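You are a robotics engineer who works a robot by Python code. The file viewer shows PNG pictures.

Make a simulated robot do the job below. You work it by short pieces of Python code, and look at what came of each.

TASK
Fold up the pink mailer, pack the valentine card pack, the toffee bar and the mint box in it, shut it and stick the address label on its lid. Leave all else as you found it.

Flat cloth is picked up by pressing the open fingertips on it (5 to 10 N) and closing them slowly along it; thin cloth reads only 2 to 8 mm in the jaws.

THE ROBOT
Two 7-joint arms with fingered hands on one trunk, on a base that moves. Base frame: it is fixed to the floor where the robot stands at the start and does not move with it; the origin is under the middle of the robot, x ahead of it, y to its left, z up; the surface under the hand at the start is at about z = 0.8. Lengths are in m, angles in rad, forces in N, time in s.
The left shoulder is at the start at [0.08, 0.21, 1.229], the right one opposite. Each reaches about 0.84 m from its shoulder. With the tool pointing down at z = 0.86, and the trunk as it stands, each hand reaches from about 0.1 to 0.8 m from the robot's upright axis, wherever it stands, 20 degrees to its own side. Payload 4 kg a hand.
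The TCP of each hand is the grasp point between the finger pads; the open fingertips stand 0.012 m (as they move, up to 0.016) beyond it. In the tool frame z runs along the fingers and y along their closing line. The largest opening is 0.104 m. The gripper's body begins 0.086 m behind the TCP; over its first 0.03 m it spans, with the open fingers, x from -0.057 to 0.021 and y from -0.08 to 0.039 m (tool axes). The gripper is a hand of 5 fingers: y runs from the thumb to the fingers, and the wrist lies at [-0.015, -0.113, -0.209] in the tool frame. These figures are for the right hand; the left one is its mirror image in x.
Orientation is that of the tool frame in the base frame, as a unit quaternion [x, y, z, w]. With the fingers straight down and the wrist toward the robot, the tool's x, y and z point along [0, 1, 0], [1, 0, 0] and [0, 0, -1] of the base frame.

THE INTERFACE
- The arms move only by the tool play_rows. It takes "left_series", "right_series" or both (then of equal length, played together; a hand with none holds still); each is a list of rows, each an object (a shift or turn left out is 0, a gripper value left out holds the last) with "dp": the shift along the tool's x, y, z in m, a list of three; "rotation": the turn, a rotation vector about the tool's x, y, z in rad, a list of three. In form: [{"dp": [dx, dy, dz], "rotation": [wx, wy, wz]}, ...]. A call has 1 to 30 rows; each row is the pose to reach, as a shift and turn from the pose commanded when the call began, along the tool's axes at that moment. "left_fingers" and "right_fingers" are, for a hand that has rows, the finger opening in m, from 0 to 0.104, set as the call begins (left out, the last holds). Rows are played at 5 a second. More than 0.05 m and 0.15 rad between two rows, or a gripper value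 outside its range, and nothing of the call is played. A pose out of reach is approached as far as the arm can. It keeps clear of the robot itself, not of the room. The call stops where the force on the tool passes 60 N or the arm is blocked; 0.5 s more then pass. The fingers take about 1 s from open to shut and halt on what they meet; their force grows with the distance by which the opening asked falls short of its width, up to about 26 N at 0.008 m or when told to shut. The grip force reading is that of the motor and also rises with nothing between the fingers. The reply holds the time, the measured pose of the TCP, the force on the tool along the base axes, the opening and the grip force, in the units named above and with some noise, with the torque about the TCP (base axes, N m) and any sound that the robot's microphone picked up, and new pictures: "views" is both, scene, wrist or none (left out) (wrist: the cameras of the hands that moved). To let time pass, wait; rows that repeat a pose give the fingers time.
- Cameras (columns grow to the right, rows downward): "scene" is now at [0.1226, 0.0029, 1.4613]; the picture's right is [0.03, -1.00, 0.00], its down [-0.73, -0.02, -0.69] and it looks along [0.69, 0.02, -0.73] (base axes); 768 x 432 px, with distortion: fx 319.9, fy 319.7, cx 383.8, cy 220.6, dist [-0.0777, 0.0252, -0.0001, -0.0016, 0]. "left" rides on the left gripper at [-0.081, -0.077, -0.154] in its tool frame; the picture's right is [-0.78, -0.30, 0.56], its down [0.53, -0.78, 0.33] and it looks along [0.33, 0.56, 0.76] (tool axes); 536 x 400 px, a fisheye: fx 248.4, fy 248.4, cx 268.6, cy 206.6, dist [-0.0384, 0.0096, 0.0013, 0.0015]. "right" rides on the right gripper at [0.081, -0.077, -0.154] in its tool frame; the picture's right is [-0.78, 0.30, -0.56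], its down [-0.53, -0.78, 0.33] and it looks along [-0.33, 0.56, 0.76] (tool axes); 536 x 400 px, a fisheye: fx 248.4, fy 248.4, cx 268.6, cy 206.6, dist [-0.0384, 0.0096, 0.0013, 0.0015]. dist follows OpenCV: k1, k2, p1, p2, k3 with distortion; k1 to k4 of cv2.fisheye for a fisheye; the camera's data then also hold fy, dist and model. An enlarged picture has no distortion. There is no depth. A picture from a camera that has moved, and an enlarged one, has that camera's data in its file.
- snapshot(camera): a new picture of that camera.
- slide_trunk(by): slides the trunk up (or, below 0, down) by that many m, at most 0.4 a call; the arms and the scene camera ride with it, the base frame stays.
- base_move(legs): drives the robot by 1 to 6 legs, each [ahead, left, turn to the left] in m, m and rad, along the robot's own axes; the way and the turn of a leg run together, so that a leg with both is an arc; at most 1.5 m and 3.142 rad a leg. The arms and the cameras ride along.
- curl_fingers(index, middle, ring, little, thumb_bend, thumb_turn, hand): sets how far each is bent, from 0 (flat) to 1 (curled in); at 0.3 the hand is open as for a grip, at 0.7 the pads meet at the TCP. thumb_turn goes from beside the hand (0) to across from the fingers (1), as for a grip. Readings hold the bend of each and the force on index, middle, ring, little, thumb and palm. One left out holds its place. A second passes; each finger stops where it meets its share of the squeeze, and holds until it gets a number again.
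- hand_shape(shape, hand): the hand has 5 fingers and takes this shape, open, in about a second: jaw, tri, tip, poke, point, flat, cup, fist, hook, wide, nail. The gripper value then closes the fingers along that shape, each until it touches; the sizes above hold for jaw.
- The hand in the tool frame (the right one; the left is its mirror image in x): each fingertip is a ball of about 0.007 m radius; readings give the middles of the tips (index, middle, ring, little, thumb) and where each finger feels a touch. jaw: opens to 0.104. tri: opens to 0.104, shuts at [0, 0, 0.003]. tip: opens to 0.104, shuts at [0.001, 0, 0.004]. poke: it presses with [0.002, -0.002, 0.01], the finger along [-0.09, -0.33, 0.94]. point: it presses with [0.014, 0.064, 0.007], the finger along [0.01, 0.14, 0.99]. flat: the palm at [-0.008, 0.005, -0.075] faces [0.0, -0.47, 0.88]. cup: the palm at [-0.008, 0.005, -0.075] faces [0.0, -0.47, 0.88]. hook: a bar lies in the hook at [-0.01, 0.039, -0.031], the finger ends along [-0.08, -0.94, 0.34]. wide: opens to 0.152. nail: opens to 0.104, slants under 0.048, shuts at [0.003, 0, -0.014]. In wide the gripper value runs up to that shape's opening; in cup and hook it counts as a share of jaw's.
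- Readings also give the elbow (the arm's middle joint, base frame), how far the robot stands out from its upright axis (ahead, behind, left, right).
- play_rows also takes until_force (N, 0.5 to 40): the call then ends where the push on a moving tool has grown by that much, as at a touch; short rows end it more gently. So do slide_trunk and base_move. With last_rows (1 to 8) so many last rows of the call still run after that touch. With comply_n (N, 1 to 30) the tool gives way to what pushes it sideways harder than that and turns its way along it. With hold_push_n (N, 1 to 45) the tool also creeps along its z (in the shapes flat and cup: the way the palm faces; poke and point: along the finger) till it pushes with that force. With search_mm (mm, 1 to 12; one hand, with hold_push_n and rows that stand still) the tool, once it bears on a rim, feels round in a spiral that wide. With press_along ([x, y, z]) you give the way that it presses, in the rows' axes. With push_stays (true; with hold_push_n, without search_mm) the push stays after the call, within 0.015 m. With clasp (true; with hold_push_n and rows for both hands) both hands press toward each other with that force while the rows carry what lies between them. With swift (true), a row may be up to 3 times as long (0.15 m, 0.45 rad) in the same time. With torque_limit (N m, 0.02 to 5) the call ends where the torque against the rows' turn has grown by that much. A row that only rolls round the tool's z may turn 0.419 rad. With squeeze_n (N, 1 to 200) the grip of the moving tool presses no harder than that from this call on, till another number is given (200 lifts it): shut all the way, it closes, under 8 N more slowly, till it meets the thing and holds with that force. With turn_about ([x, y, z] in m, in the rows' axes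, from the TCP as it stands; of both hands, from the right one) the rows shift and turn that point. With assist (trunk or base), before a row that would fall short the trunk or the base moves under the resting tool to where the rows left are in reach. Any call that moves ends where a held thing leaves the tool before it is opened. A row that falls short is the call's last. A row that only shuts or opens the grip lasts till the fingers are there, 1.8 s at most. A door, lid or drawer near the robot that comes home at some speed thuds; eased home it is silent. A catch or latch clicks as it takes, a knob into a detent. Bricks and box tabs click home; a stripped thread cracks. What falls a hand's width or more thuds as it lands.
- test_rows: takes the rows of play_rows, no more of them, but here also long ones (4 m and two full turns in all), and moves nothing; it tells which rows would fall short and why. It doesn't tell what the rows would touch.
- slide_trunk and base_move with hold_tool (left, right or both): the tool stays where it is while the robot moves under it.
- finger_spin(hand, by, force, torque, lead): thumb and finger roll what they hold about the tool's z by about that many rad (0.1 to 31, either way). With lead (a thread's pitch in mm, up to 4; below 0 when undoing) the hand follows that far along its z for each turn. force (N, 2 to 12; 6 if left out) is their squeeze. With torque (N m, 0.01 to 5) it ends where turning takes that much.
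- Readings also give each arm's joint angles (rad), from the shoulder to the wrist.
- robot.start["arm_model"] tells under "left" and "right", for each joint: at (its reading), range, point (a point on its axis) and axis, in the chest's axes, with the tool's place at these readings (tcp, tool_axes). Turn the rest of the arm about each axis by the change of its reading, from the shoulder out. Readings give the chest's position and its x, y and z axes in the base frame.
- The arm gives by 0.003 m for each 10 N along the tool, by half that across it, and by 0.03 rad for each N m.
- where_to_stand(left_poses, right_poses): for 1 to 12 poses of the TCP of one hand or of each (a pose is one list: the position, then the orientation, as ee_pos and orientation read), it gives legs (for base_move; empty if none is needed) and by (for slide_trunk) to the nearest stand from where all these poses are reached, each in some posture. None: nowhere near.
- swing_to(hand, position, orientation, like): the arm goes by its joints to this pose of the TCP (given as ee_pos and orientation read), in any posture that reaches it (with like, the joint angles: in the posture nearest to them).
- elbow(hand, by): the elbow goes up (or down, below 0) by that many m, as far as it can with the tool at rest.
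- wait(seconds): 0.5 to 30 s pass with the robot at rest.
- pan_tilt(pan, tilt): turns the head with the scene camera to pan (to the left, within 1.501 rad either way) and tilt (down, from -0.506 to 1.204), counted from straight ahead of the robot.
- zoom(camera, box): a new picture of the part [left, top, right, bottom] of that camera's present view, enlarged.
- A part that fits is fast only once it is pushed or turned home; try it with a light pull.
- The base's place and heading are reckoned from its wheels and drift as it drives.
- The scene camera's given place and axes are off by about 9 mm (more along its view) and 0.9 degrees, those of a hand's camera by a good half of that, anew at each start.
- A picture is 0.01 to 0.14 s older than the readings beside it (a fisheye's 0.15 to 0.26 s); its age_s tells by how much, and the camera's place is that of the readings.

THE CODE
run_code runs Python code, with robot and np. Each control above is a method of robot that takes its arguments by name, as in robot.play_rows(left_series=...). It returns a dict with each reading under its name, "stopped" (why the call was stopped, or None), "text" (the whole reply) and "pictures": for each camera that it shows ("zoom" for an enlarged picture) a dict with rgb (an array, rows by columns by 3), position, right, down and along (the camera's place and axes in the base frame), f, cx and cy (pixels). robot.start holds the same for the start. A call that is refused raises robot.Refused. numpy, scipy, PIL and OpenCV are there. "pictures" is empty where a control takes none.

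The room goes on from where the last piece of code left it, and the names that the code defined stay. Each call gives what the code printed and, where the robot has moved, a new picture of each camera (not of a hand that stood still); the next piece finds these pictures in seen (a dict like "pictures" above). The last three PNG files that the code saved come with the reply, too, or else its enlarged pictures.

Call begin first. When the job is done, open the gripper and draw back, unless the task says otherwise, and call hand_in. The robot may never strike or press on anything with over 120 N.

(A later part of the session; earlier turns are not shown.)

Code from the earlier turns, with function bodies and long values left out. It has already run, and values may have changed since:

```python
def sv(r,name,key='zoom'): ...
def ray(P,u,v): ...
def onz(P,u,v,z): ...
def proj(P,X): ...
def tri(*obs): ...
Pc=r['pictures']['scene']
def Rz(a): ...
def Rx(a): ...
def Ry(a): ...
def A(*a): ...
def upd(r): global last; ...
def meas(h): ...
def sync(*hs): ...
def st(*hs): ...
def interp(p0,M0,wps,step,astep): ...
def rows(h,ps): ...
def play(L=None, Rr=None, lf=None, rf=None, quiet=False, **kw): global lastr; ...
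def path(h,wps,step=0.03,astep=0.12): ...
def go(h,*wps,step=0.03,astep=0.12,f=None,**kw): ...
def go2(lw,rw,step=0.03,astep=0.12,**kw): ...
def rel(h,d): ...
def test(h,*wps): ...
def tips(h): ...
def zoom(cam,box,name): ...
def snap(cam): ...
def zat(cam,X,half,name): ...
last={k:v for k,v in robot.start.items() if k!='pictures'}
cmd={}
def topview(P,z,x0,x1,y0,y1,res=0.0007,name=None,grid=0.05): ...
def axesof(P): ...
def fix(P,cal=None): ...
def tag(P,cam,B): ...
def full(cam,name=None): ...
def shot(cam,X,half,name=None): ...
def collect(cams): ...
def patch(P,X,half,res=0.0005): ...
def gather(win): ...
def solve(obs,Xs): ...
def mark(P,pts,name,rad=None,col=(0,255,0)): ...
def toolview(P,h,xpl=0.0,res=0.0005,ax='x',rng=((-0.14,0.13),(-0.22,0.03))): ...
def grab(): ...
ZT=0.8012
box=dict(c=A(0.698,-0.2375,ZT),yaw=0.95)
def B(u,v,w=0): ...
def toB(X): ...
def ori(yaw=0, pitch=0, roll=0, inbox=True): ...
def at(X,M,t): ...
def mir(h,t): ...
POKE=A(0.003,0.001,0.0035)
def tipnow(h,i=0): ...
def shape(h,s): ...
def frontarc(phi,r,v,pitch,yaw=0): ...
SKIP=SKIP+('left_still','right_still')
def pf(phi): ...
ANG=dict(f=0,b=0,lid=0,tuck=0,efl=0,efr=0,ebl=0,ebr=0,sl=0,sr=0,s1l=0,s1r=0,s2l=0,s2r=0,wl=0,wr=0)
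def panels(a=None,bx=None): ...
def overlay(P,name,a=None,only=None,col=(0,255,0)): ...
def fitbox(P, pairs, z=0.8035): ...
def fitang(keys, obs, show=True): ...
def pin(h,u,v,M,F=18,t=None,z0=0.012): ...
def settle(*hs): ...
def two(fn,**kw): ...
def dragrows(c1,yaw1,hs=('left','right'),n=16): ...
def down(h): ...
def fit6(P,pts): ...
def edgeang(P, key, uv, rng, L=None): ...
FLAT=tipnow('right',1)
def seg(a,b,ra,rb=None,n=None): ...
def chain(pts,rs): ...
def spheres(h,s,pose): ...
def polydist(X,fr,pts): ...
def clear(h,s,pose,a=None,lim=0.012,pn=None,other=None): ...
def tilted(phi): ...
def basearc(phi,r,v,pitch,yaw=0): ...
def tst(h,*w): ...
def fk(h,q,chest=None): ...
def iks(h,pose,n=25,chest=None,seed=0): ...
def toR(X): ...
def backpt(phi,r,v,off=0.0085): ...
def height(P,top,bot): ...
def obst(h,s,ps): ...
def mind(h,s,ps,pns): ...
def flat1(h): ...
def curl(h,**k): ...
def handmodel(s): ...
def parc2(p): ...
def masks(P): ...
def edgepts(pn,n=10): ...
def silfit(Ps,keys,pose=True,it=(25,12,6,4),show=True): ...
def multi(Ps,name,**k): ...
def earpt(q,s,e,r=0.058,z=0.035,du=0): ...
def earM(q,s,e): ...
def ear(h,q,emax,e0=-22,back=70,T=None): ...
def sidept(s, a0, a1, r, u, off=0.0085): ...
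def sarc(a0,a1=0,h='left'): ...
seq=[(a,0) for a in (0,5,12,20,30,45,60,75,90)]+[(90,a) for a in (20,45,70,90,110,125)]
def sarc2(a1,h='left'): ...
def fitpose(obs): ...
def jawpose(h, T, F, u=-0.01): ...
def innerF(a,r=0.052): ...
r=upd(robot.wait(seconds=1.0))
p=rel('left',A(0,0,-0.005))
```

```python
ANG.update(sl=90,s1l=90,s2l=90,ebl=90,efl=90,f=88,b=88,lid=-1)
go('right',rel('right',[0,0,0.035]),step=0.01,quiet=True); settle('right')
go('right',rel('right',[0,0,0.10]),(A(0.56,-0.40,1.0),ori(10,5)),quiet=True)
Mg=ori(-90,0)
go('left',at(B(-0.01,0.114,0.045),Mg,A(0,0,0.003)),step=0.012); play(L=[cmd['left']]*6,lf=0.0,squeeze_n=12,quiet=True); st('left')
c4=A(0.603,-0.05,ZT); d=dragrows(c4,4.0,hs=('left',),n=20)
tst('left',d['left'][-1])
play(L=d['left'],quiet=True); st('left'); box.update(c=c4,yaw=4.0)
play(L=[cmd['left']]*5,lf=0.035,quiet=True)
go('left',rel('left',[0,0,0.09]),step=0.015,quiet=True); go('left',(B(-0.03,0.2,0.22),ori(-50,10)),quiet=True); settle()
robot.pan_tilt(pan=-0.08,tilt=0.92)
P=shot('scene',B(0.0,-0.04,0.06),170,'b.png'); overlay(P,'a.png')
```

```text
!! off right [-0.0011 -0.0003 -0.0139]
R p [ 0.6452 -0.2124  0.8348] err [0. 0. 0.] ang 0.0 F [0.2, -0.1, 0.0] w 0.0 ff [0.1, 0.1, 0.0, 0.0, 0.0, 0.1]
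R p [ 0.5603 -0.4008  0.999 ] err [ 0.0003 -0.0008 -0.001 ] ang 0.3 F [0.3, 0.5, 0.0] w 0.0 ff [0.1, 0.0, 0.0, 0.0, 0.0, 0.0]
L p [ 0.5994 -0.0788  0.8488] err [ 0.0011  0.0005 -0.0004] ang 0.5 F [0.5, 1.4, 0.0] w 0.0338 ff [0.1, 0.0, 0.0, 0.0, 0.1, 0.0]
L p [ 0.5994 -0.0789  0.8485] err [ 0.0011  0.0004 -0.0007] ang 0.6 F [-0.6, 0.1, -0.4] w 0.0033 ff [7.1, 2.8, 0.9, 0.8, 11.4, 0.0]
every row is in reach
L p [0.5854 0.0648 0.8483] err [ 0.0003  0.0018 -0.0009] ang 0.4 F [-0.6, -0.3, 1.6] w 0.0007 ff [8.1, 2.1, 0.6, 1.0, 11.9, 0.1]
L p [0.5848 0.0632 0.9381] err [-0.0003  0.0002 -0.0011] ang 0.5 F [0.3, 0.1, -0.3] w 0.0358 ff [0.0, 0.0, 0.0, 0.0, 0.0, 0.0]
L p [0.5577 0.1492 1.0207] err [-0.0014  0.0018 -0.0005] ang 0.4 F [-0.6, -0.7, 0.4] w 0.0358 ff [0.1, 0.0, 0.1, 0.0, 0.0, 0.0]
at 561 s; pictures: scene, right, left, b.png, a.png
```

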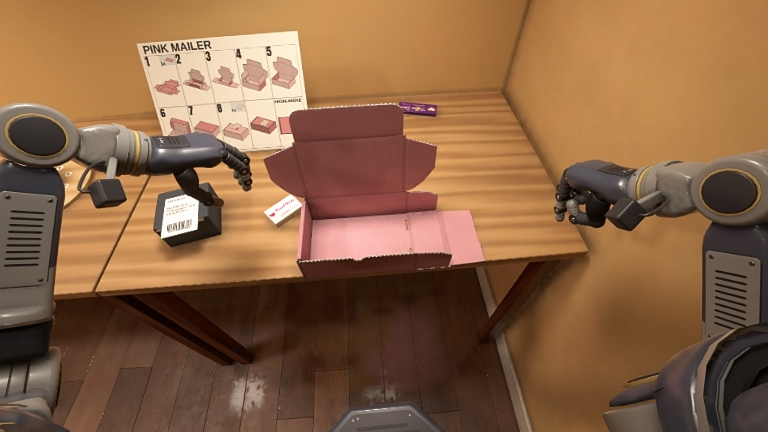

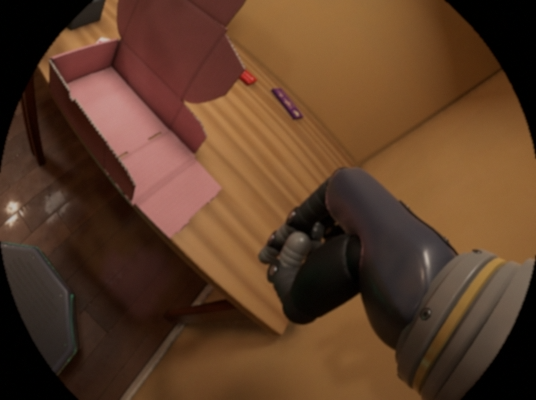

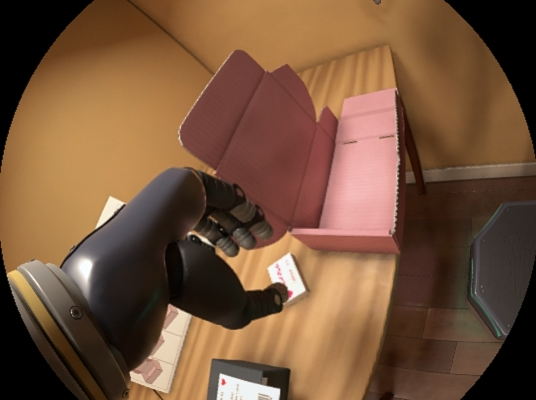

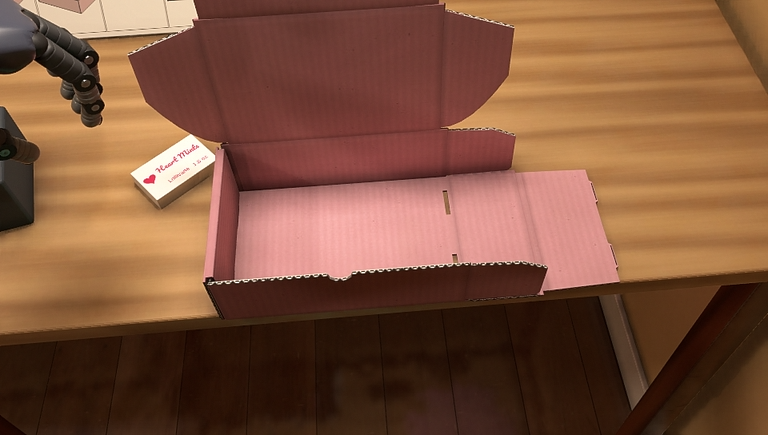

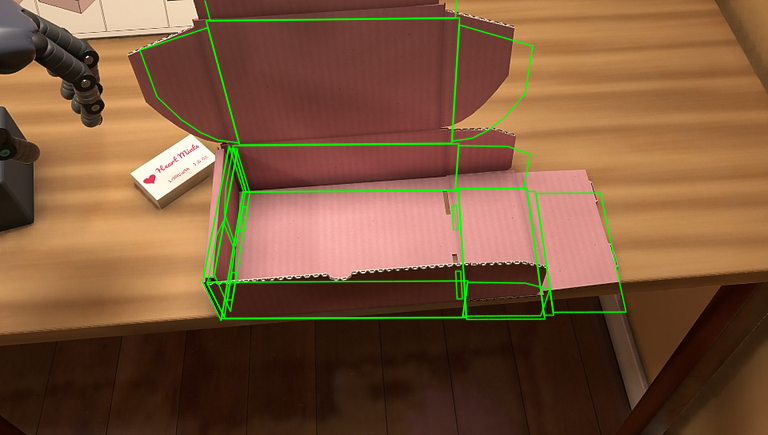

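```python
fitpose([(P,(0.0405,-0.1117,0.0026),(447,202.5)),(P,(0.071,-0.269,0.0026),(586,170)),(P,(-0.071,-0.269,0.0026),(618.5,281.5)),(P,(-0.078,0.118,0.001),(221,319)),(P,(0.074,0.107,0.0026),(239.5,191))])
shape('left','poke'); shape('right','point'); IR=tipnow('right',0); print(IR)
Pl=shot('left',B(0.03,-0.03,0.1),120); silfit([P,Pl],['b','f','lid','wl','wr'],pose=False); multi([P,Pl],'a.png')
Mp=ori(-35,10,0); PL=mir('left',POKE); pinpose=at(B(-0.005,0.025,0.0095),Mp,PL)
print(clear('left','poke',pinpose,dict(b=92,f=92,ebr=135,efr=135),lim=0.015))
for q in 'bf':
    for e in (-22,0,60,125):
        a=dict(ebr=90); a['e'+q+'r']=max(e,0); ps=at(earpt(q,-1,e),earM(q,-1,e),IR)
        print(q,e,clear('right','point',ps,a,lim=0.008,other=('poke',pinpose)),spheres('right','point',ps)['wrist'][0][-1])
    tst('right',at(earpt(q,-1,-22,z=0.13,r=0.11),earM(q,-1,0),IR),*[at(earpt(q,-1,e),earM(q,-1,e),IR) for e in (-22,45,90,130)])
```

```text
{'c': array([ 0.6126, -0.0441,  0.8012]), 'yaw': np.float64(8.46169335936899)} d [0.0096 0.0059 4.4617] res [-1.4 -0.6 -1.2 -0.3  0.6  0.8 -0.   0.1  2.   0.2]
[0.0137 0.0619 0.0001]
box [ 0.6126 -0.0441] 8.46 {'b': 85.4, 'f': 87.5, 'lid': 1.1, 'wl': -0.6, 'wr': -2.2} n [201, 190] med 1.03
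index/base:0 index/table:2 thumb/f:10
b -22  [ 0.7546 -0.439   0.9518]
b 0 index/ebr:-7 [ 0.7348 -0.4494  0.9518]
b 60 index/ebr:-2 [ 0.6517 -0.4361  0.9518]
b 125 index/ebr:1 [ 0.5842 -0.3669  0.9518]
every row is in reach
f -22  [ 0.5758 -0.4666  0.9518]
f 0 index/efr:-3 [ 0.5978 -0.4708  0.9518]
f 60 index/efr:-2 [ 0.6485 -0.4414  0.9518]
f 125 index/efr:0 [ 0.6456 -0.3785  0.9518]
every row is in reach
at 565 s; pictures: scene, right, left, a.png
```

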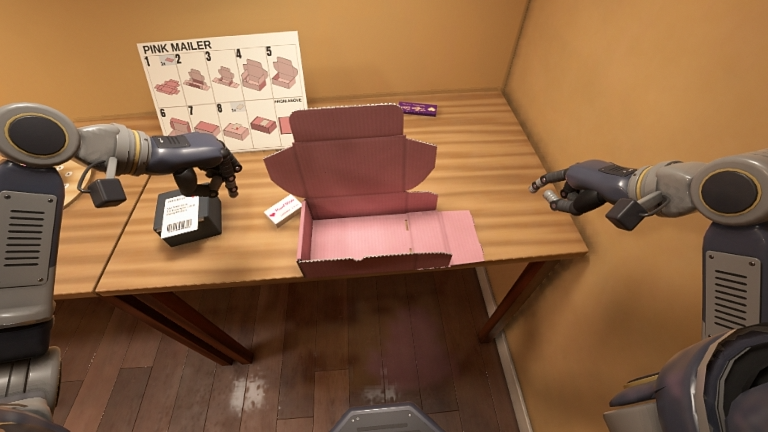

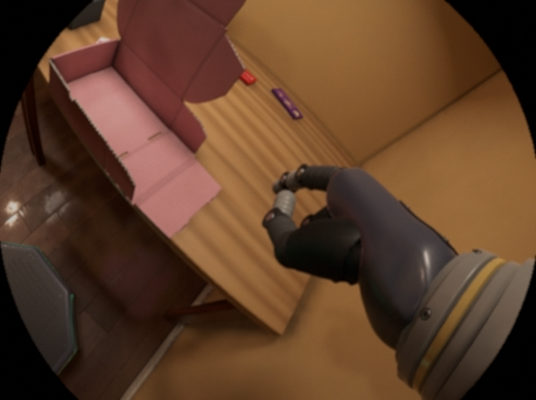

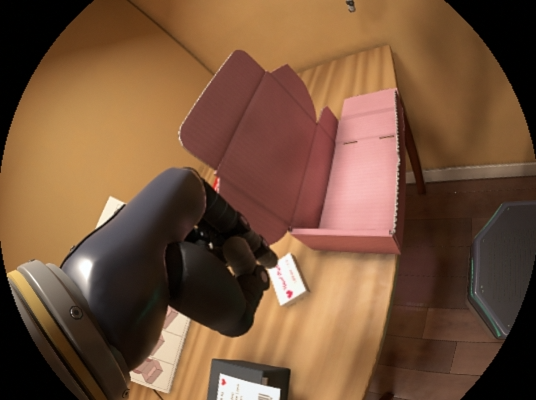

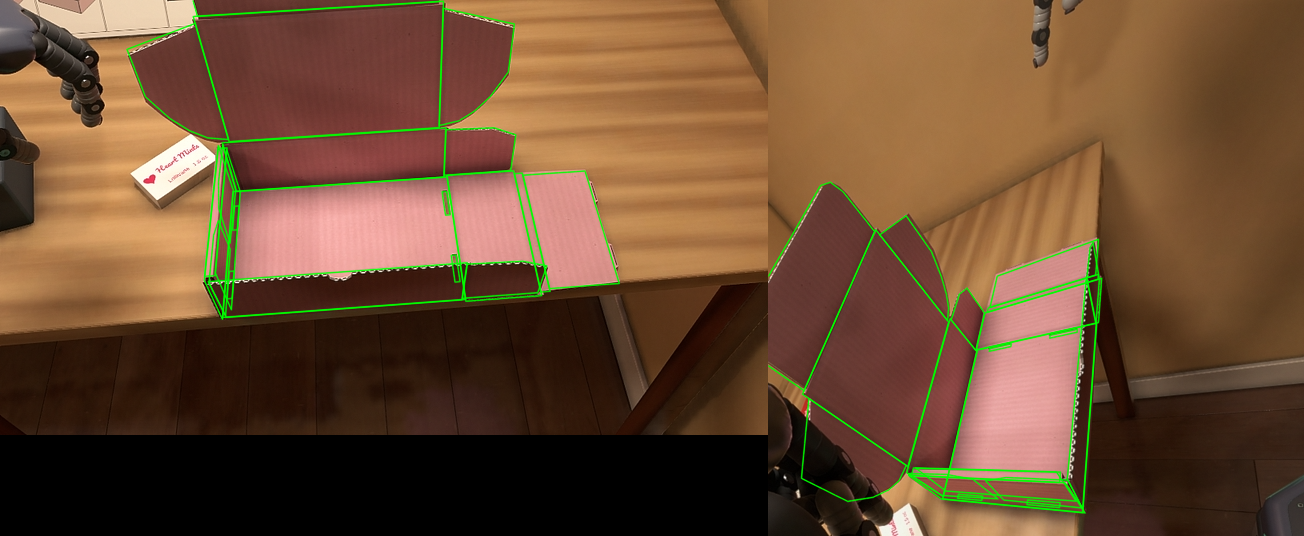

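```python
go('left',at(B(-0.01,0.03,0.15),Mp,PL),quiet=True); settle('left')
pin('left',0.0,0.025,Mp,F=16)
VR=(B(-0.02,-0.33,0.2),ori(70,20))
go('right',VR,quiet=True); print(last['right_elbow'])
ear('right','b',124)
go('right',rel('right',Rz(box['yaw'])@A(0,-0.05,0.08)),VR,quiet=True); settle('right')
P=shot('scene',B(0.0,-0.05,0.06),140,'b.png'); Pr=shot('right',B(0.0,-0.1,0.05),110)
ANG.update(ebr=88); multi([P,Pr],'a.png')
```

```text
L p [ 0.6005 -0.0148  0.9543] err [ 0.0023 -0.0023 -0.0002] ang 0.3 F [0.3, -0.2, -0.1] w 0.0 ff [0.1, 0.1, 0.0, 0.1, 0.1, 0.0]
L p [ 0.6069 -0.0151  0.8248] err [-0.0018  0.0019 -0.    ] ang 0.3 F [-0.4, -0.3, -0.2] w 0.0 ff [0.0, 0.1, 0.0, 0.1, 0.1, 0.1]
STOPPED stopped in row 5 (left hand): the force on the tool changed by as much as was asked; the commanded pose now lies on the row's line, as far along as the tool got
L p [ 0.6091 -0.0154  0.8127] err [0. 0. 0.] ang 0.0 F [0.7, 0.3, 1.1] w 0.0 ff [0.8, 0.0, 0.0, 0.0, 0.1, 0.0]
>> left_mean force: [0.22, 0.12, 13.48] | left_touch: [[-0.0055, 0.0032, 0.0098], -, -, -, -] | right_mean force: [-0.01, -0.11, 0.11]
L p [ 0.6092 -0.0166  0.8127] err [0. 0. 0.] ang 0.0 F [-1.8, 0.4, 15.4] w 0.0 ff [15.0, 0.0, 0.1, 0.1, 0.0, 0.1]
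tip [-0.0007  0.0252  0.0082]
R p [ 0.6395 -0.3744  1.001 ] err [-0.0018 -0.001  -0.0002] ang 0.3 F [0.6, 0.2, -0.2] w 0.096 ff [0.1, 0.0, 0.0, 0.1, 0.0, 0.1]
[0.3521, -0.5471, 1.0236]
!! off right [-0.0006  0.0015  0.0699]
R p [ 0.7771 -0.291   0.885 ] err [0. 0. 0.] ang 0.0 F [0.2, -0.4, 0.1] w 0.096 ff [0.0, 0.1, 0.0, 0.0, 0.0, 0.1]
R p [ 0.7499 -0.2482  0.8052] err [-0.0015 -0.0005 -0.0019] ang 0.2 F [0.1, 0.7, 0.3] w 0.096 ff [0.1, 0.0, 0.1, 0.1, 0.0, 0.1]
>> left_touch: [[-0.005, 0.003, 0.0098], -, -, -, -] | right_touch: [[0.01, 0.0689, 0.0059], -, -, -, -]
>> left_mean force: [0.6, -0.65, 15.88] | left_touch: [[-0.005, 0.0031, 0.0106], -, -, -, -] | right_mean force: [-0.65, -0.62, -0.47] | right_touch: [[0.0103, 0.0703, 0.0049], -, -, -, -]
L p [ 0.6092 -0.0171  0.8125] err [ 0.     -0.0005 -0.0002] ang 0.0 F [-0.6, -1.2, 17.2] w 0.0 ff [16.6, 0.0, 0.0, 0.0, 0.0, 0.1]
R p [ 0.64   -0.1846  0.8046] err [-0.0006  0.0005 -0.0025] ang 0.2 F [-0.3, -1.1, -0.3] w 0.0 ff [0.8, 0.0, 0.1, 0.0, 0.0, 0.0]
R p [ 0.6472 -0.2535  0.8229] err [-0.0026 -0.0022 -0.0022] ang 0.3 F [-0.4, -0.3, -0.1] w 0.0958 ff [0.0, 0.0, 0.1, 0.0, 0.0, 0.0]
R p [ 0.6404 -0.3735  0.9983] err [-0.0009 -0.0001 -0.0029] ang 0.5 F [0.0, 0.0, -1.4] w 0.0958 ff [0.0, 0.0, 0.0, 0.0, 0.0, 0.0]
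at 593 s; pictures: scene, right, left, c.png, b.png, a.png
```

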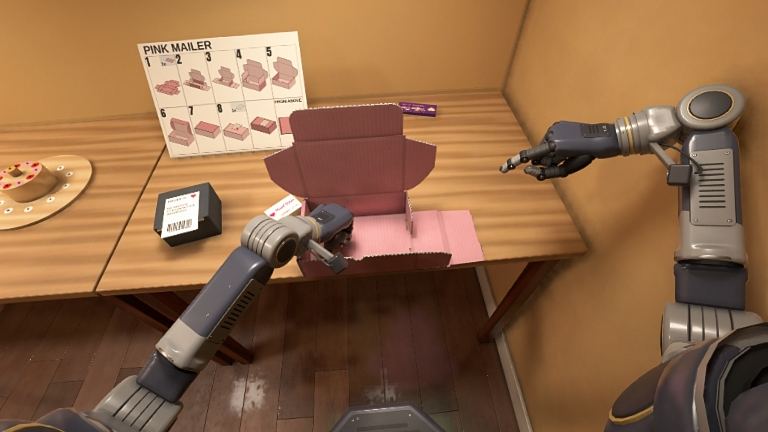

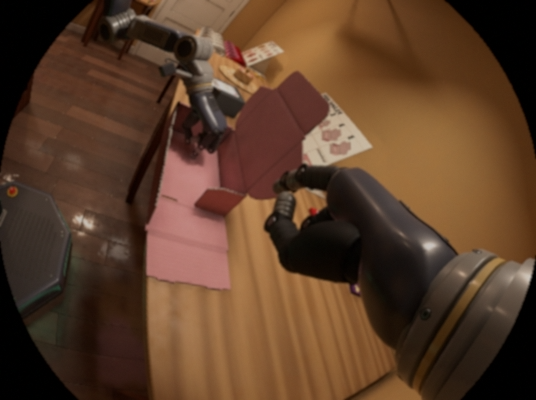

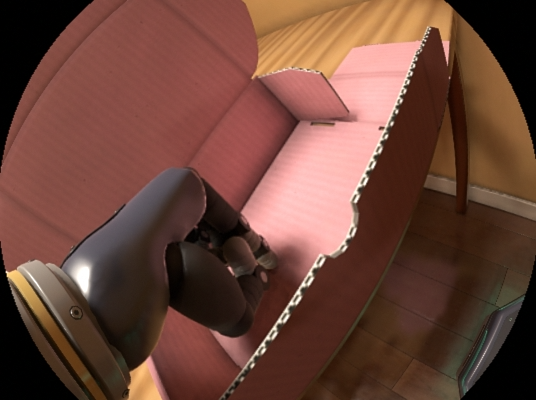

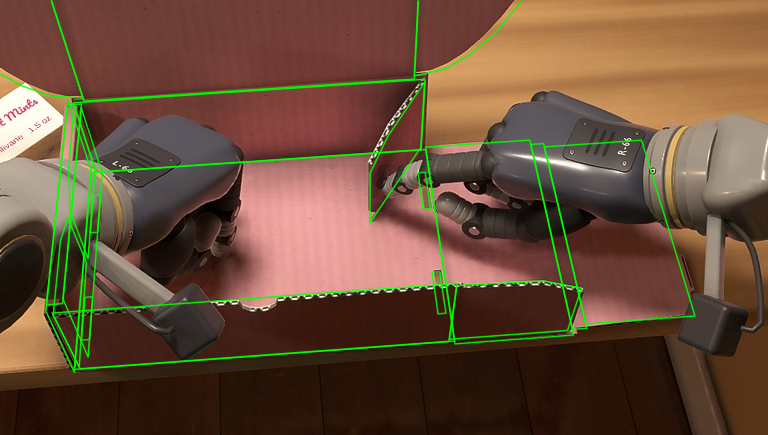

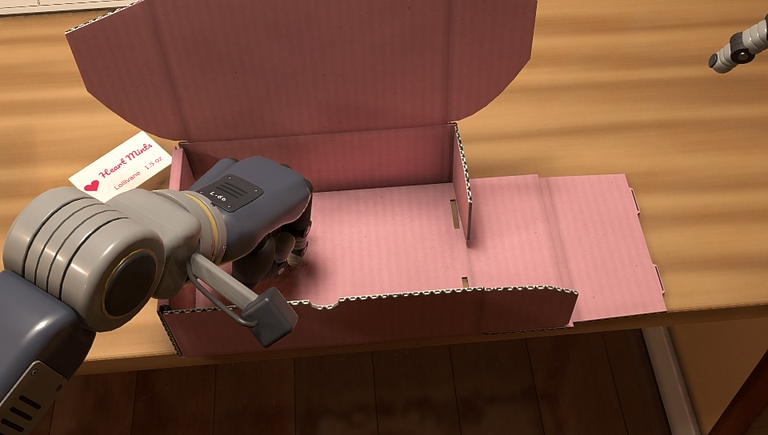

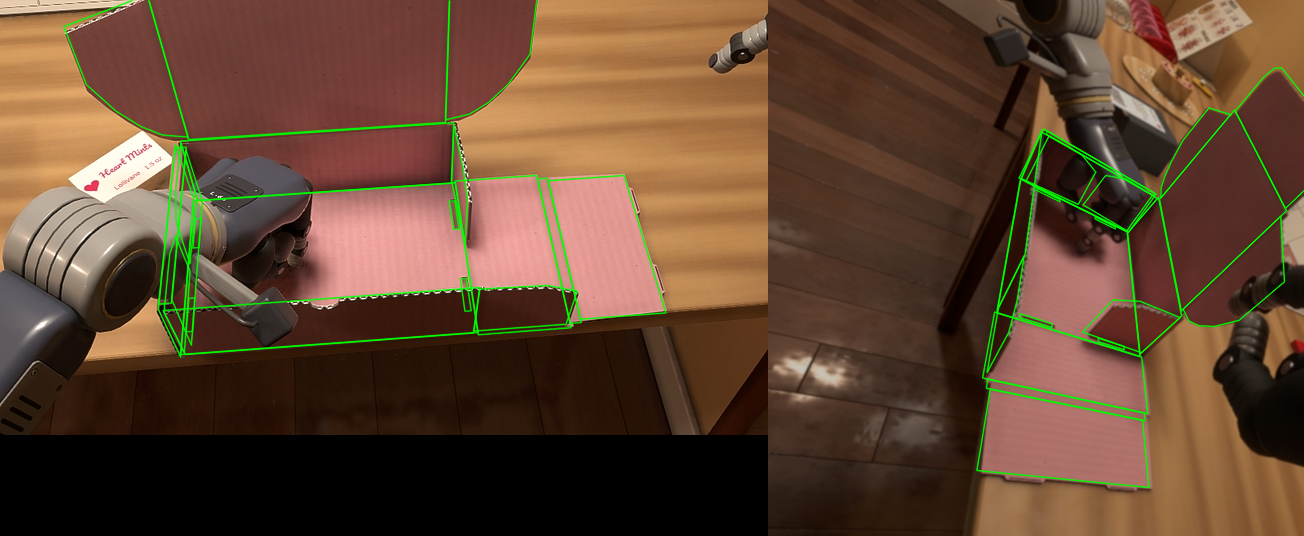

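```python
ANG['ebr']=85
ear('right','f',126,e0=-20)
go('right',rel('right',Rz(box['yaw'])@A(0,-0.05,0.08)),VR,quiet=True); settle('right')
P=shot('scene',B(0.0,-0.05,0.06),140,'b.png'); Pr=shot('right',B(0.0,-0.1,0.05),110)
ANG.update(efr=87); multi([P,Pr],'a.png')
```

```text
R p [ 0.5415 -0.333   0.8154] err [ 0.0001 -0.0029  0.0001] ang 0.3 F [0.4, -0.5, -0.7] w 0.0958 ff [0.0, 0.0, 0.1, 0.1, 0.0, 0.1]
R p [ 0.5498 -0.2823  0.8068] err [-0.002  -0.0031 -0.0005] ang 0.2 F [0.6, -0.8, 0.8] w 0.0958 ff [0.1, 0.0, 0.1, 0.0, 0.0, 0.0]
>> left_touch: [[-0.0069, -0.009, 0.0062], -, -, -, -] | right_touch: [[0.0195, 0.0654, 0.0059], -, -, -, -]
>> left_mean force: [-0.86, -1.48, 16.31] | left_touch: [[-0.0067, -0.0089, 0.0072], -, -, -, -] | right_mean force: [0.32, -0.64, -0.09] | right_touch: [[0.0196, 0.0728, 0.0031], -, -, -, -]
L p [ 0.6087 -0.0168  0.8106] err [-0.0005 -0.0002 -0.0021] ang 0.4 F [-2.5, -1.5, 17.5] w 0.0 ff [17.4, 0.1, 0.0, 0.1, 0.0, 0.0]
R p [ 0.6167 -0.1901  0.8058] err [-0.0024 -0.0006 -0.0015] ang 0.2 F [0.4, -1.2, -0.5] w 0.0 ff [0.8, 0.0, 0.1, 0.0, 0.0, 0.0]
R p [ 0.6399 -0.2544  0.8254] err [-0.0013 -0.0008  0.0001] ang 0.4 F [-0.3, -1.2, -0.5] w 0.0 ff [0.1, 0.1, 0.0, 0.0, 0.0, 0.0]
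R p [ 0.6387 -0.3735  1.0013] err [-0.0026 -0.0001  0.0001] ang 0.5 F [0.3, -0.7, -0.6] w 0.0 ff [0.0, 0.1, 0.1, 0.0, 0.0, 0.0]
at 610 s; pictures: scene, right, c.png, b.png, a.png
```

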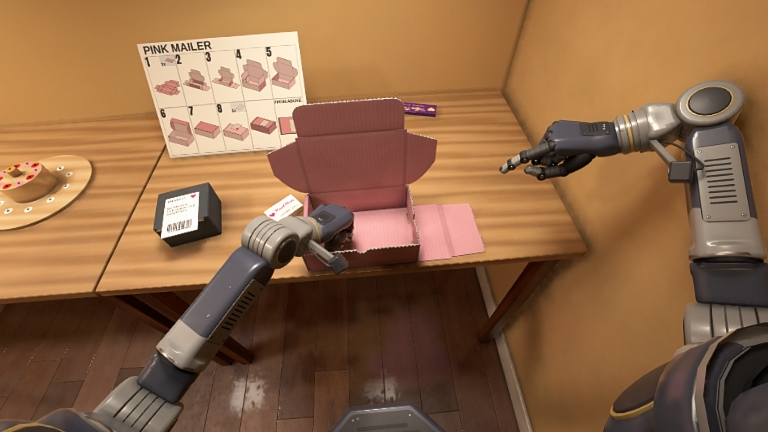

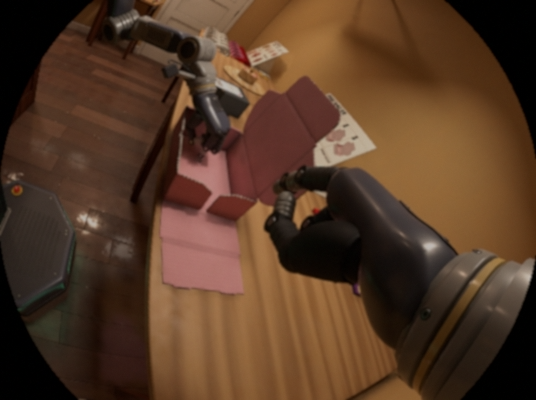

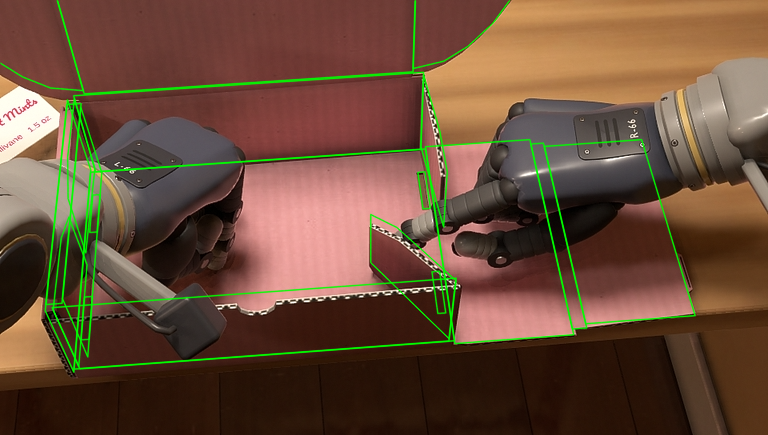

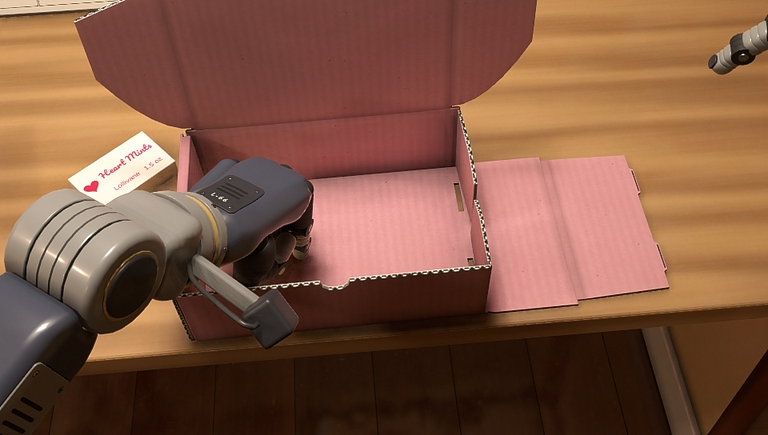

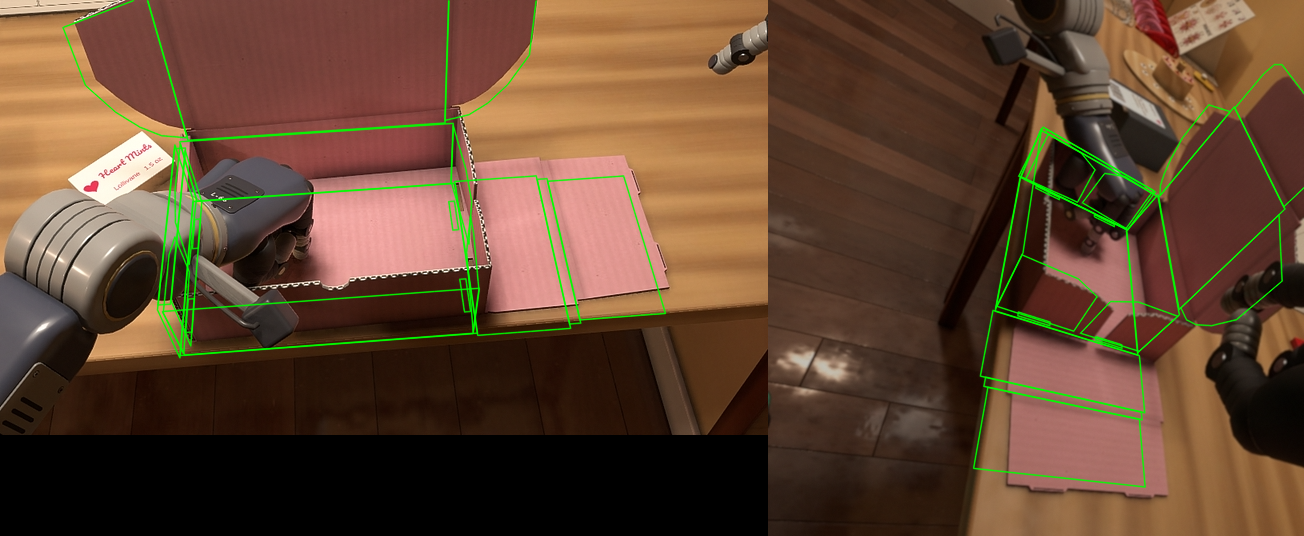

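```python
go('left',rel('left',[0,0,0.035]),step=0.01,quiet=True); settle('left')
go('left',rel('left',[0,0,0.10]),(B(-0.03,0.2,0.2),ori(-40,10)),quiet=True)
go('right',(B(-0.07,-0.1,0.2),ori(10,10)),quiet=True); shape('right','jaw'); play(Rr=[cmd['right']]*4,rf=0.05,quiet=True); settle()
P=shot('scene',B(0.0,-0.05,0.06),140,'b.png')
```

```text
L p [ 0.6086 -0.0173  0.838 ] err [-0.0006 -0.0007 -0.0097] ang 0.9 F [1.7, -0.4, 0.0] w 0.0 ff [0.0, 0.0, 0.1, 0.1, 0.0, 0.0]
L p [0.5529 0.1493 1.0005] err [-0.0006 -0.0001 -0.0007] ang 0.4 F [0.3, 0.2, 0.2] w 0.0 ff [0.0, 0.0, 0.1, 0.0, 0.0, 0.0]
R p [ 0.5575 -0.1524  1.0013] err [-0.0005  0.0009  0.0001] ang 0.4 F [0.1, 0.5, -0.2] w 0.0 ff [0.0, 0.1, 0.0, 0.0, 0.1, 0.1]
at 621 s; pictures: scene, right, left, b.png
```

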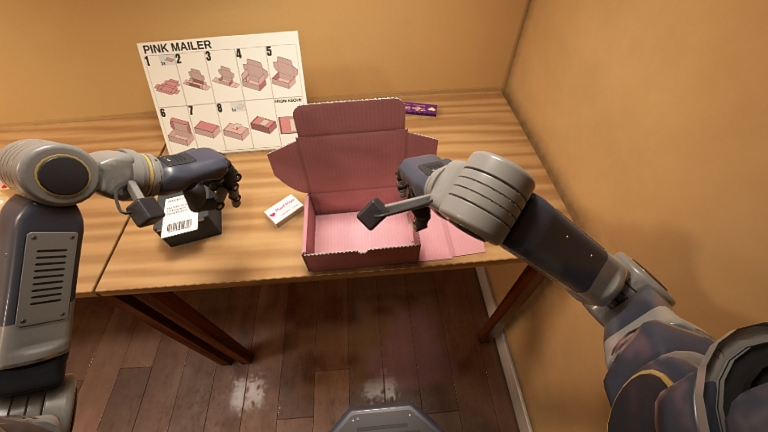

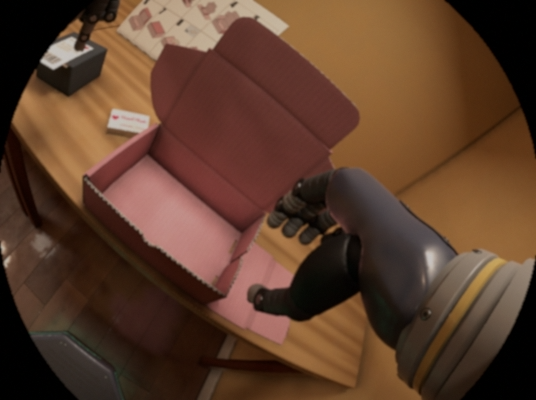

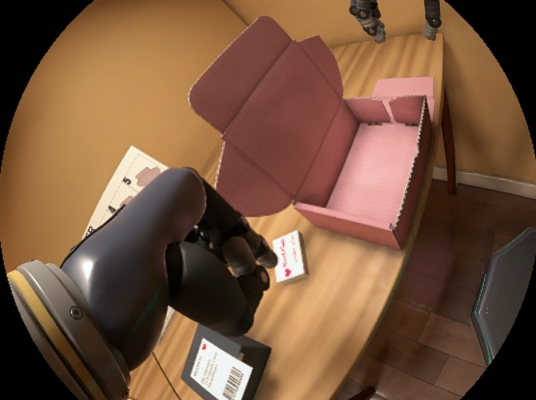

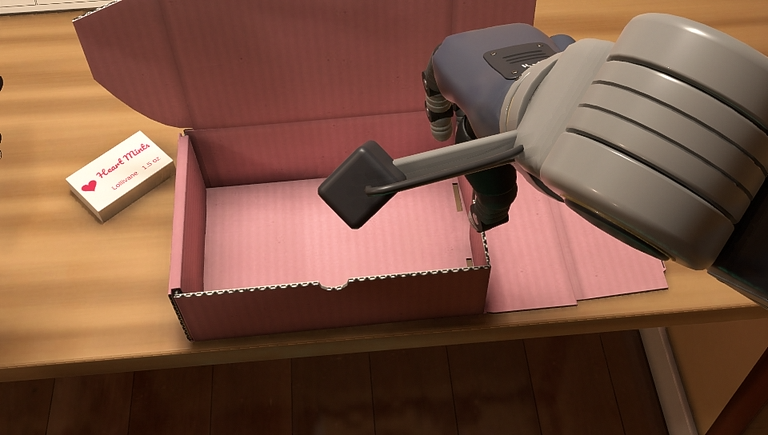

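```python
fitpose([(P,(0.0405,-0.1117,0.0026),(459,197)),(P,(-0.071,-0.269,0.0026),(669,288.5)),(P,(-0.078,0.118,0.001),(190,340)),(P,(0.074,0.107,0.0026),(207,187))])
Mg=ori(3,5); GT=A(0,0,0.004)
go('right',at(B(-0.078,-0.02,0.13),Mg,GT),quiet=True); settle('right')
go('right',at(B(-0.076,-0.02,0.02),Mg,GT),step=0.012,quiet=True)
play(Rr=[cmd['right']]*8,rf=0.0,squeeze_n=15,quiet=True); st('right')
c4=A(0.606,-0.05,ZT); d=dragrows(c4,3.0,hs=('right',),n=10); play(Rr=d['right'],quiet=True); box.update(c=c4,yaw=3.0)
play(Rr=[cmd['right']]*5,rf=0.045,quiet=True)
go('right',rel('right',[0,0,0.11]),step=0.015,quiet=True); go('right',(B(-0.05,-0.3,0.2),ori(40,15)),quiet=True); shape('right','flat'); settle()
P=shot('scene',B(0.0,-0.05,0.06),140,'b.png'); overlay(P,'a.png')
```

```text
{'c': array([ 0.6301, -0.0492,  0.8012]), 'yaw': np.float64(9.567456632698383)} d [ 0.0175 -0.0051  1.1058] res [-1.7 -0.4 -0.6  0.  -0.3  0.5  2.8  0.5]
R p [ 0.5565 -0.0837  0.9341] err [ 0.0003 -0.0017 -0.0011] ang 0.1 F [0.1, 0.6, 0.6] w 0.0498 ff [0.0, 0.0, 0.0, 0.1, 0.0, 0.1]
R p [ 0.5598 -0.0817  0.8265] err [ 0.0017 -0.0001  0.0013] ang 0.2 F [-0.5, -0.6, 0.4] w 0.0498 ff [0.0, 0.1, 0.1, 0.1, 0.0, 0.0]
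R p [ 0.5591 -0.0799  0.8269] err [0.001  0.0017 0.0017] ang 0.3 F [0.3, 1.3, -0.3] w 0.0 ff [7.9, 4.0, 2.3, 0.1, 14.0, 0.0]
R p [ 0.5313 -0.0739  0.9361] err [0.0005 0.0001 0.0009] ang 0.4 F [-0.2, -0.3, 0.0] w 0.0445 ff [0.0, 0.0, 0.0, 0.0, 0.0, 0.0]
R p [ 0.572  -0.3525  1.0015] err [ 0.0002 -0.0003  0.0003] ang 0.3 F [-0.7, -0.2, 0.1] w 0.0445 ff [0.0, 0.0, 0.1, 0.0, 0.0, 0.0]
at 641 s; pictures: scene, right, b.png, a.png
```

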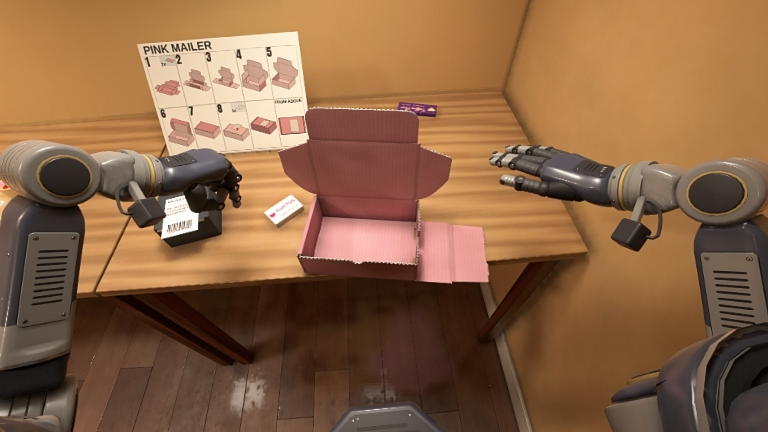

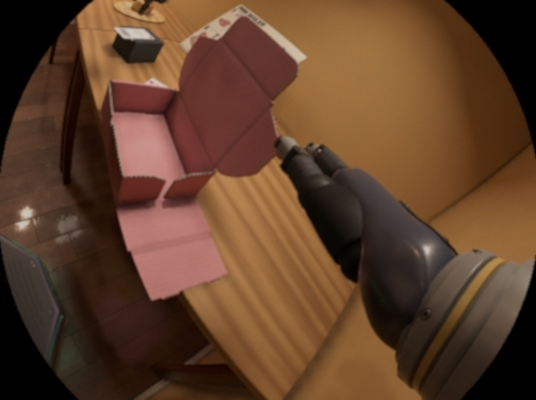

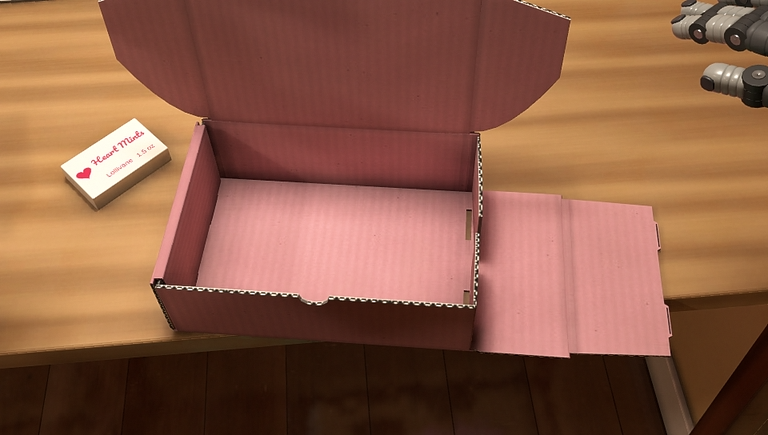

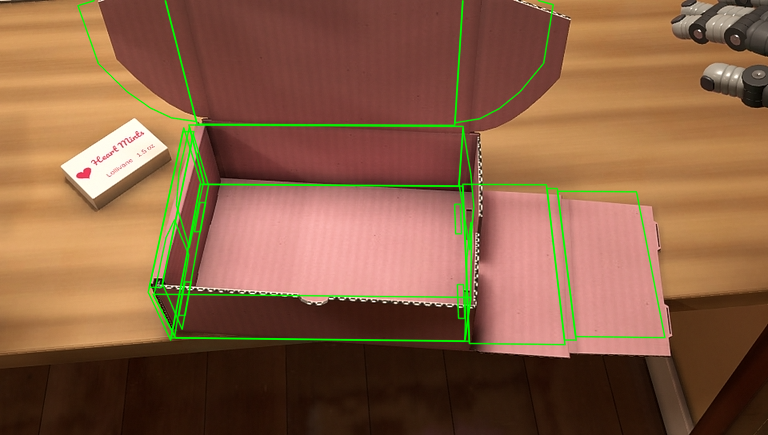

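```python
fitpose([(P,(0.0405,-0.1117,0.0026),(468.5,225)),(P,(-0.071,-0.269,0.0026),(670.5,355.5)),(P,(0.071,-0.269,0.0026),(653,206)),(P,(-0.078,0.118,0.001),(173,330)),(P,(0.074,0.107,0.0026),(221,178))])
Pr=shot('right',B(0.03,-0.05,0.1),120); ANG.update(ebr=86,efr=88); silfit([P,Pr],['b','f','lid','wl','wr'],pose=False); multi([P,Pr],'a.png')
FR=tipnow('right',1); print(FR)
def sarc(a0,a1=0,h='right'):
    s=-1; t=a0+a1
    u=np.interp(a0,[3,12,40],[-0.052,-0.05,-0.005])
    M=ori(-s*np.interp(a0,[5,50],[45,88]),np.interp(t,[0,45,90,135,180,215],[30,30,28,15,0,-15]))
    return at(sidept(s,a0,a1,np.interp(a1,[45,110],[0.06,0.053]),u),M,FLAT)
Ws=[at(B(-0.11,-0.29,0.1),sarc(0)[1],FR),at(B(-0.10,-0.28,-0.03),sarc(0)[1],FR),sarc(-8)]
pinpose=at(B(0.0,0.035,0.0095),Mp,PL); Mp=ori(-35,10,0)
print(clear('left','poke',pinpose,lim=0.012))
for ps in Ws: print(clear('right','flat',ps,lim=0.012),spheres('right','flat',ps)['wrist'][0][-1])
for a0,a1 in seq: print(a0,a1,clear('right','flat',sarc(a0,a1),dict(sr=a0,s1r=a1),lim=0.007,other=('poke',pinpose)),spheres('right','flat',sarc(a0,a1))['wrist'][0][-1])
tst('right',*Ws,*[sarc(*a) for a in seq])
```

```text
{'c': array([ 0.6067, -0.0563,  0.8012]), 'yaw': np.float64(-0.6426317403130213)} d [ 0.0007 -0.0063 -3.6426] res [-0.5 -1.  -0.3  0.3 -1.6  0.  -0.3  0.6  3.   0.7]
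box [ 0.6067 -0.0563] -0.64 {'b': 86.8, 'f': 87.4, 'lid': 0.3, 'wl': -3.4, 'wr': -5.5} n [182, 165] med 1.24
[-0.0109  0.1015 -0.0132]
index/base:0 index/table:2
 [ 0.2935 -0.5463  0.9635]
 [ 0.3036 -0.5364  0.8335]
others/s2r:9 [ 0.3522 -0.5068  0.83  ]
0 0 others/s2r:-8 index/s2r:2 [ 0.3522 -0.5092  0.8486]
5 0 others/s2r:-6 index/s2r:1 [ 0.3526 -0.5095  0.8603]
12 0 others/s2r:-3 index/s2r:1 [ 0.3792 -0.53    0.8767]
20 0 index/s2r:0 others/s2r:0 [ 0.4235 -0.5474  0.895 ]
30 0 others/s2r:0 index/s2r:2 [ 0.4824 -0.5594  0.9168]
45 0 others/s2r:0 index/s2r:7 [ 0.5677 -0.5567  0.9459]
60 0 others/s2r:0 [ 0.5917 -0.5313  0.9722]
75 0 others/s2r:0 [ 0.5921 -0.4991  0.9909]
90 0 others/s2r:0 [ 0.5925 -0.464   1.001 ]
90 20 others/s2r:0 [ 0.5931 -0.435   1.0284]
90 45 others/s2r:0 [ 0.594  -0.3974  1.0513]
90 70 others/s2r:1 index/s2r:7 [ 0.5951 -0.3618  1.0669]
90 90 others/s2r:1 index/s2r:5 [ 0.5961 -0.3371  1.0745]
90 110 others/s2r:1 index/s2r:3 [ 0.5975 -0.3089  1.0864]
90 125 index/s2r:1 others/s2r:1 [ 0.5986 -0.2875  1.0928]
every row is in reach
at 641 s; pictures: scene, a.png
```

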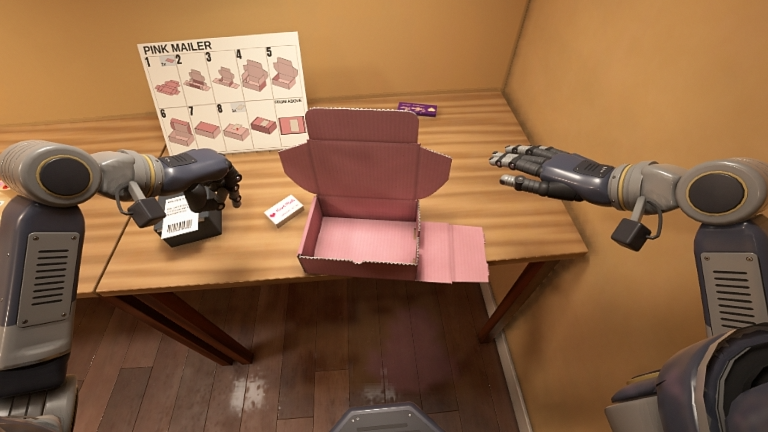

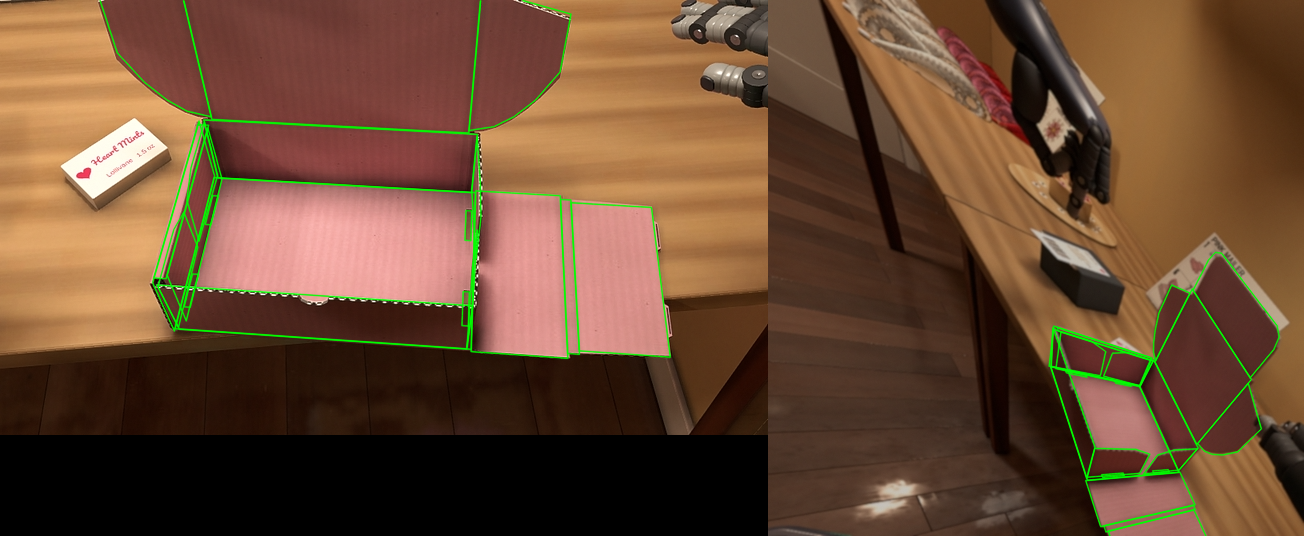

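```python
Pc2=tag(Pc,'scene',axesof(Pc))
print([onz(Pc2,u,v,0).round(3) for u,v in [(435,157),(490,262),(553,375)]])
def sarc(a0,a1=0,h='right'):
    s=-1; t=a0+a1
    u=np.interp(a0,[3,12,40],[-0.052,-0.05,-0.012])
    M=ori(np.interp(t,[5,50,90,135],[38,52,75,88]),np.interp(t,[0,45,90,135,180,215],[30,27,25,15,0,-15]))
    return at(sidept(s,a0,a1,np.interp(a1,[45,110],[0.06,0.053]),u),M,FLAT)
Ws=[at(B(-0.11,-0.28,0.1),sarc(0)[1],FR),at(B(-0.10,-0.27,-0.03),sarc(0)[1],FR),sarc(-8)]
for a0,a1 in seq: print(a0,a1,clear('right','flat',sarc(a0,a1),dict(sr=a0,s1r=a1),lim=0.005,other=('poke',pinpose)),spheres('right','flat',sarc(a0,a1))['wrist'][0][-1])
tst('right',*Ws,*[sarc(*a) for a in seq])
```

```text
[array([ 1.136, -0.513,  0.   ]), array([ 0.486, -0.597,  0.   ]), array([-0.04 , -0.688,  0.   ])]
0 0 others/s2r:-8 index/s2r:2 [ 0.329  -0.4834  0.8486]
5 0 others/s2r:-7 index/s2r:1 [ 0.3297 -0.4834  0.862 ]
12 0 others/s2r:-5 index/s2r:-1 [ 0.3385 -0.4901  0.8806]
20 0 index/s2r:-4 others/s2r:-2 [ 0.358  -0.495   0.9016]
30 0 index/s2r:-3 others/s2r:0 [ 0.383  -0.4971  0.9266]
45 0 index/s2r:-3 others/s2r:0 [ 0.4148 -0.492   0.9607]
60 0 index/s2r:-2 others/s2r:0 [ 0.4447 -0.4857  0.987 ]
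75 0 others/s2r:0 index/s2r:1 [ 0.4828 -0.4729  1.0057]
90 0 others/s2r:0 [ 0.5232 -0.4513  1.0157]
90 20 others/s2r:0 [ 0.5521 -0.4291  1.0363]
90 45 others/s2r:0 [ 0.587  -0.3973  1.0513]
90 70 others/s2r:1 [ 0.5881 -0.3617  1.0669]
90 90 others/s2r:1 index/s2r:5 [ 0.5891 -0.337   1.0745]
90 110 others/s2r:1 index/s2r:3 [ 0.5905 -0.3088  1.0864]
90 125 index/s2r:1 others/s2r:1 [ 0.5916 -0.2874  1.0928]
every row is in reach
at 641 s; pictures: scene
```

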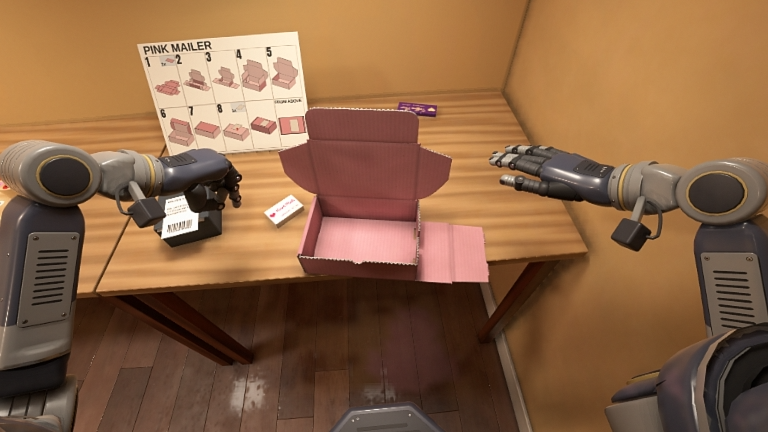

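```python
go('left',(B(-0.03,0.08,0.2),ori(-35,10)),quiet=True)
upd(robot.base_move(legs=[[-0.02,0.13,0]])); settle(); print(last['robot x, y, heading'],last['right_elbow'],last['left_elbow'])
robot.pan_tilt(pan=-0.28,tilt=0.92)
tst('right',*Ws,*[sarc(*a) for a in seq]); tst('left',at(B(0,0.035,0.15),Mp,PL),pinpose)
P=shot('scene',B(0.0,-0.05,0.06),140,'b.png'); overlay(P,'a.png')
```

```text
L p [0.5809 0.0235 1.0025] err [ 0.0033 -0.0005  0.0013] ang 0.3 F [-0.3, -0.5, -0.2] w 0.0 ff [0.0, 0.0, 0.1, 0.0, 0.1, 0.1]
[0.0677, -0.0089, 0.155] [0.1948, -0.4259, 0.9929] [0.2455, 0.4014, 1.0062]
every row is in reach
every row is in reach
at 646 s; pictures: scene, right, left, b.png, a.png
```

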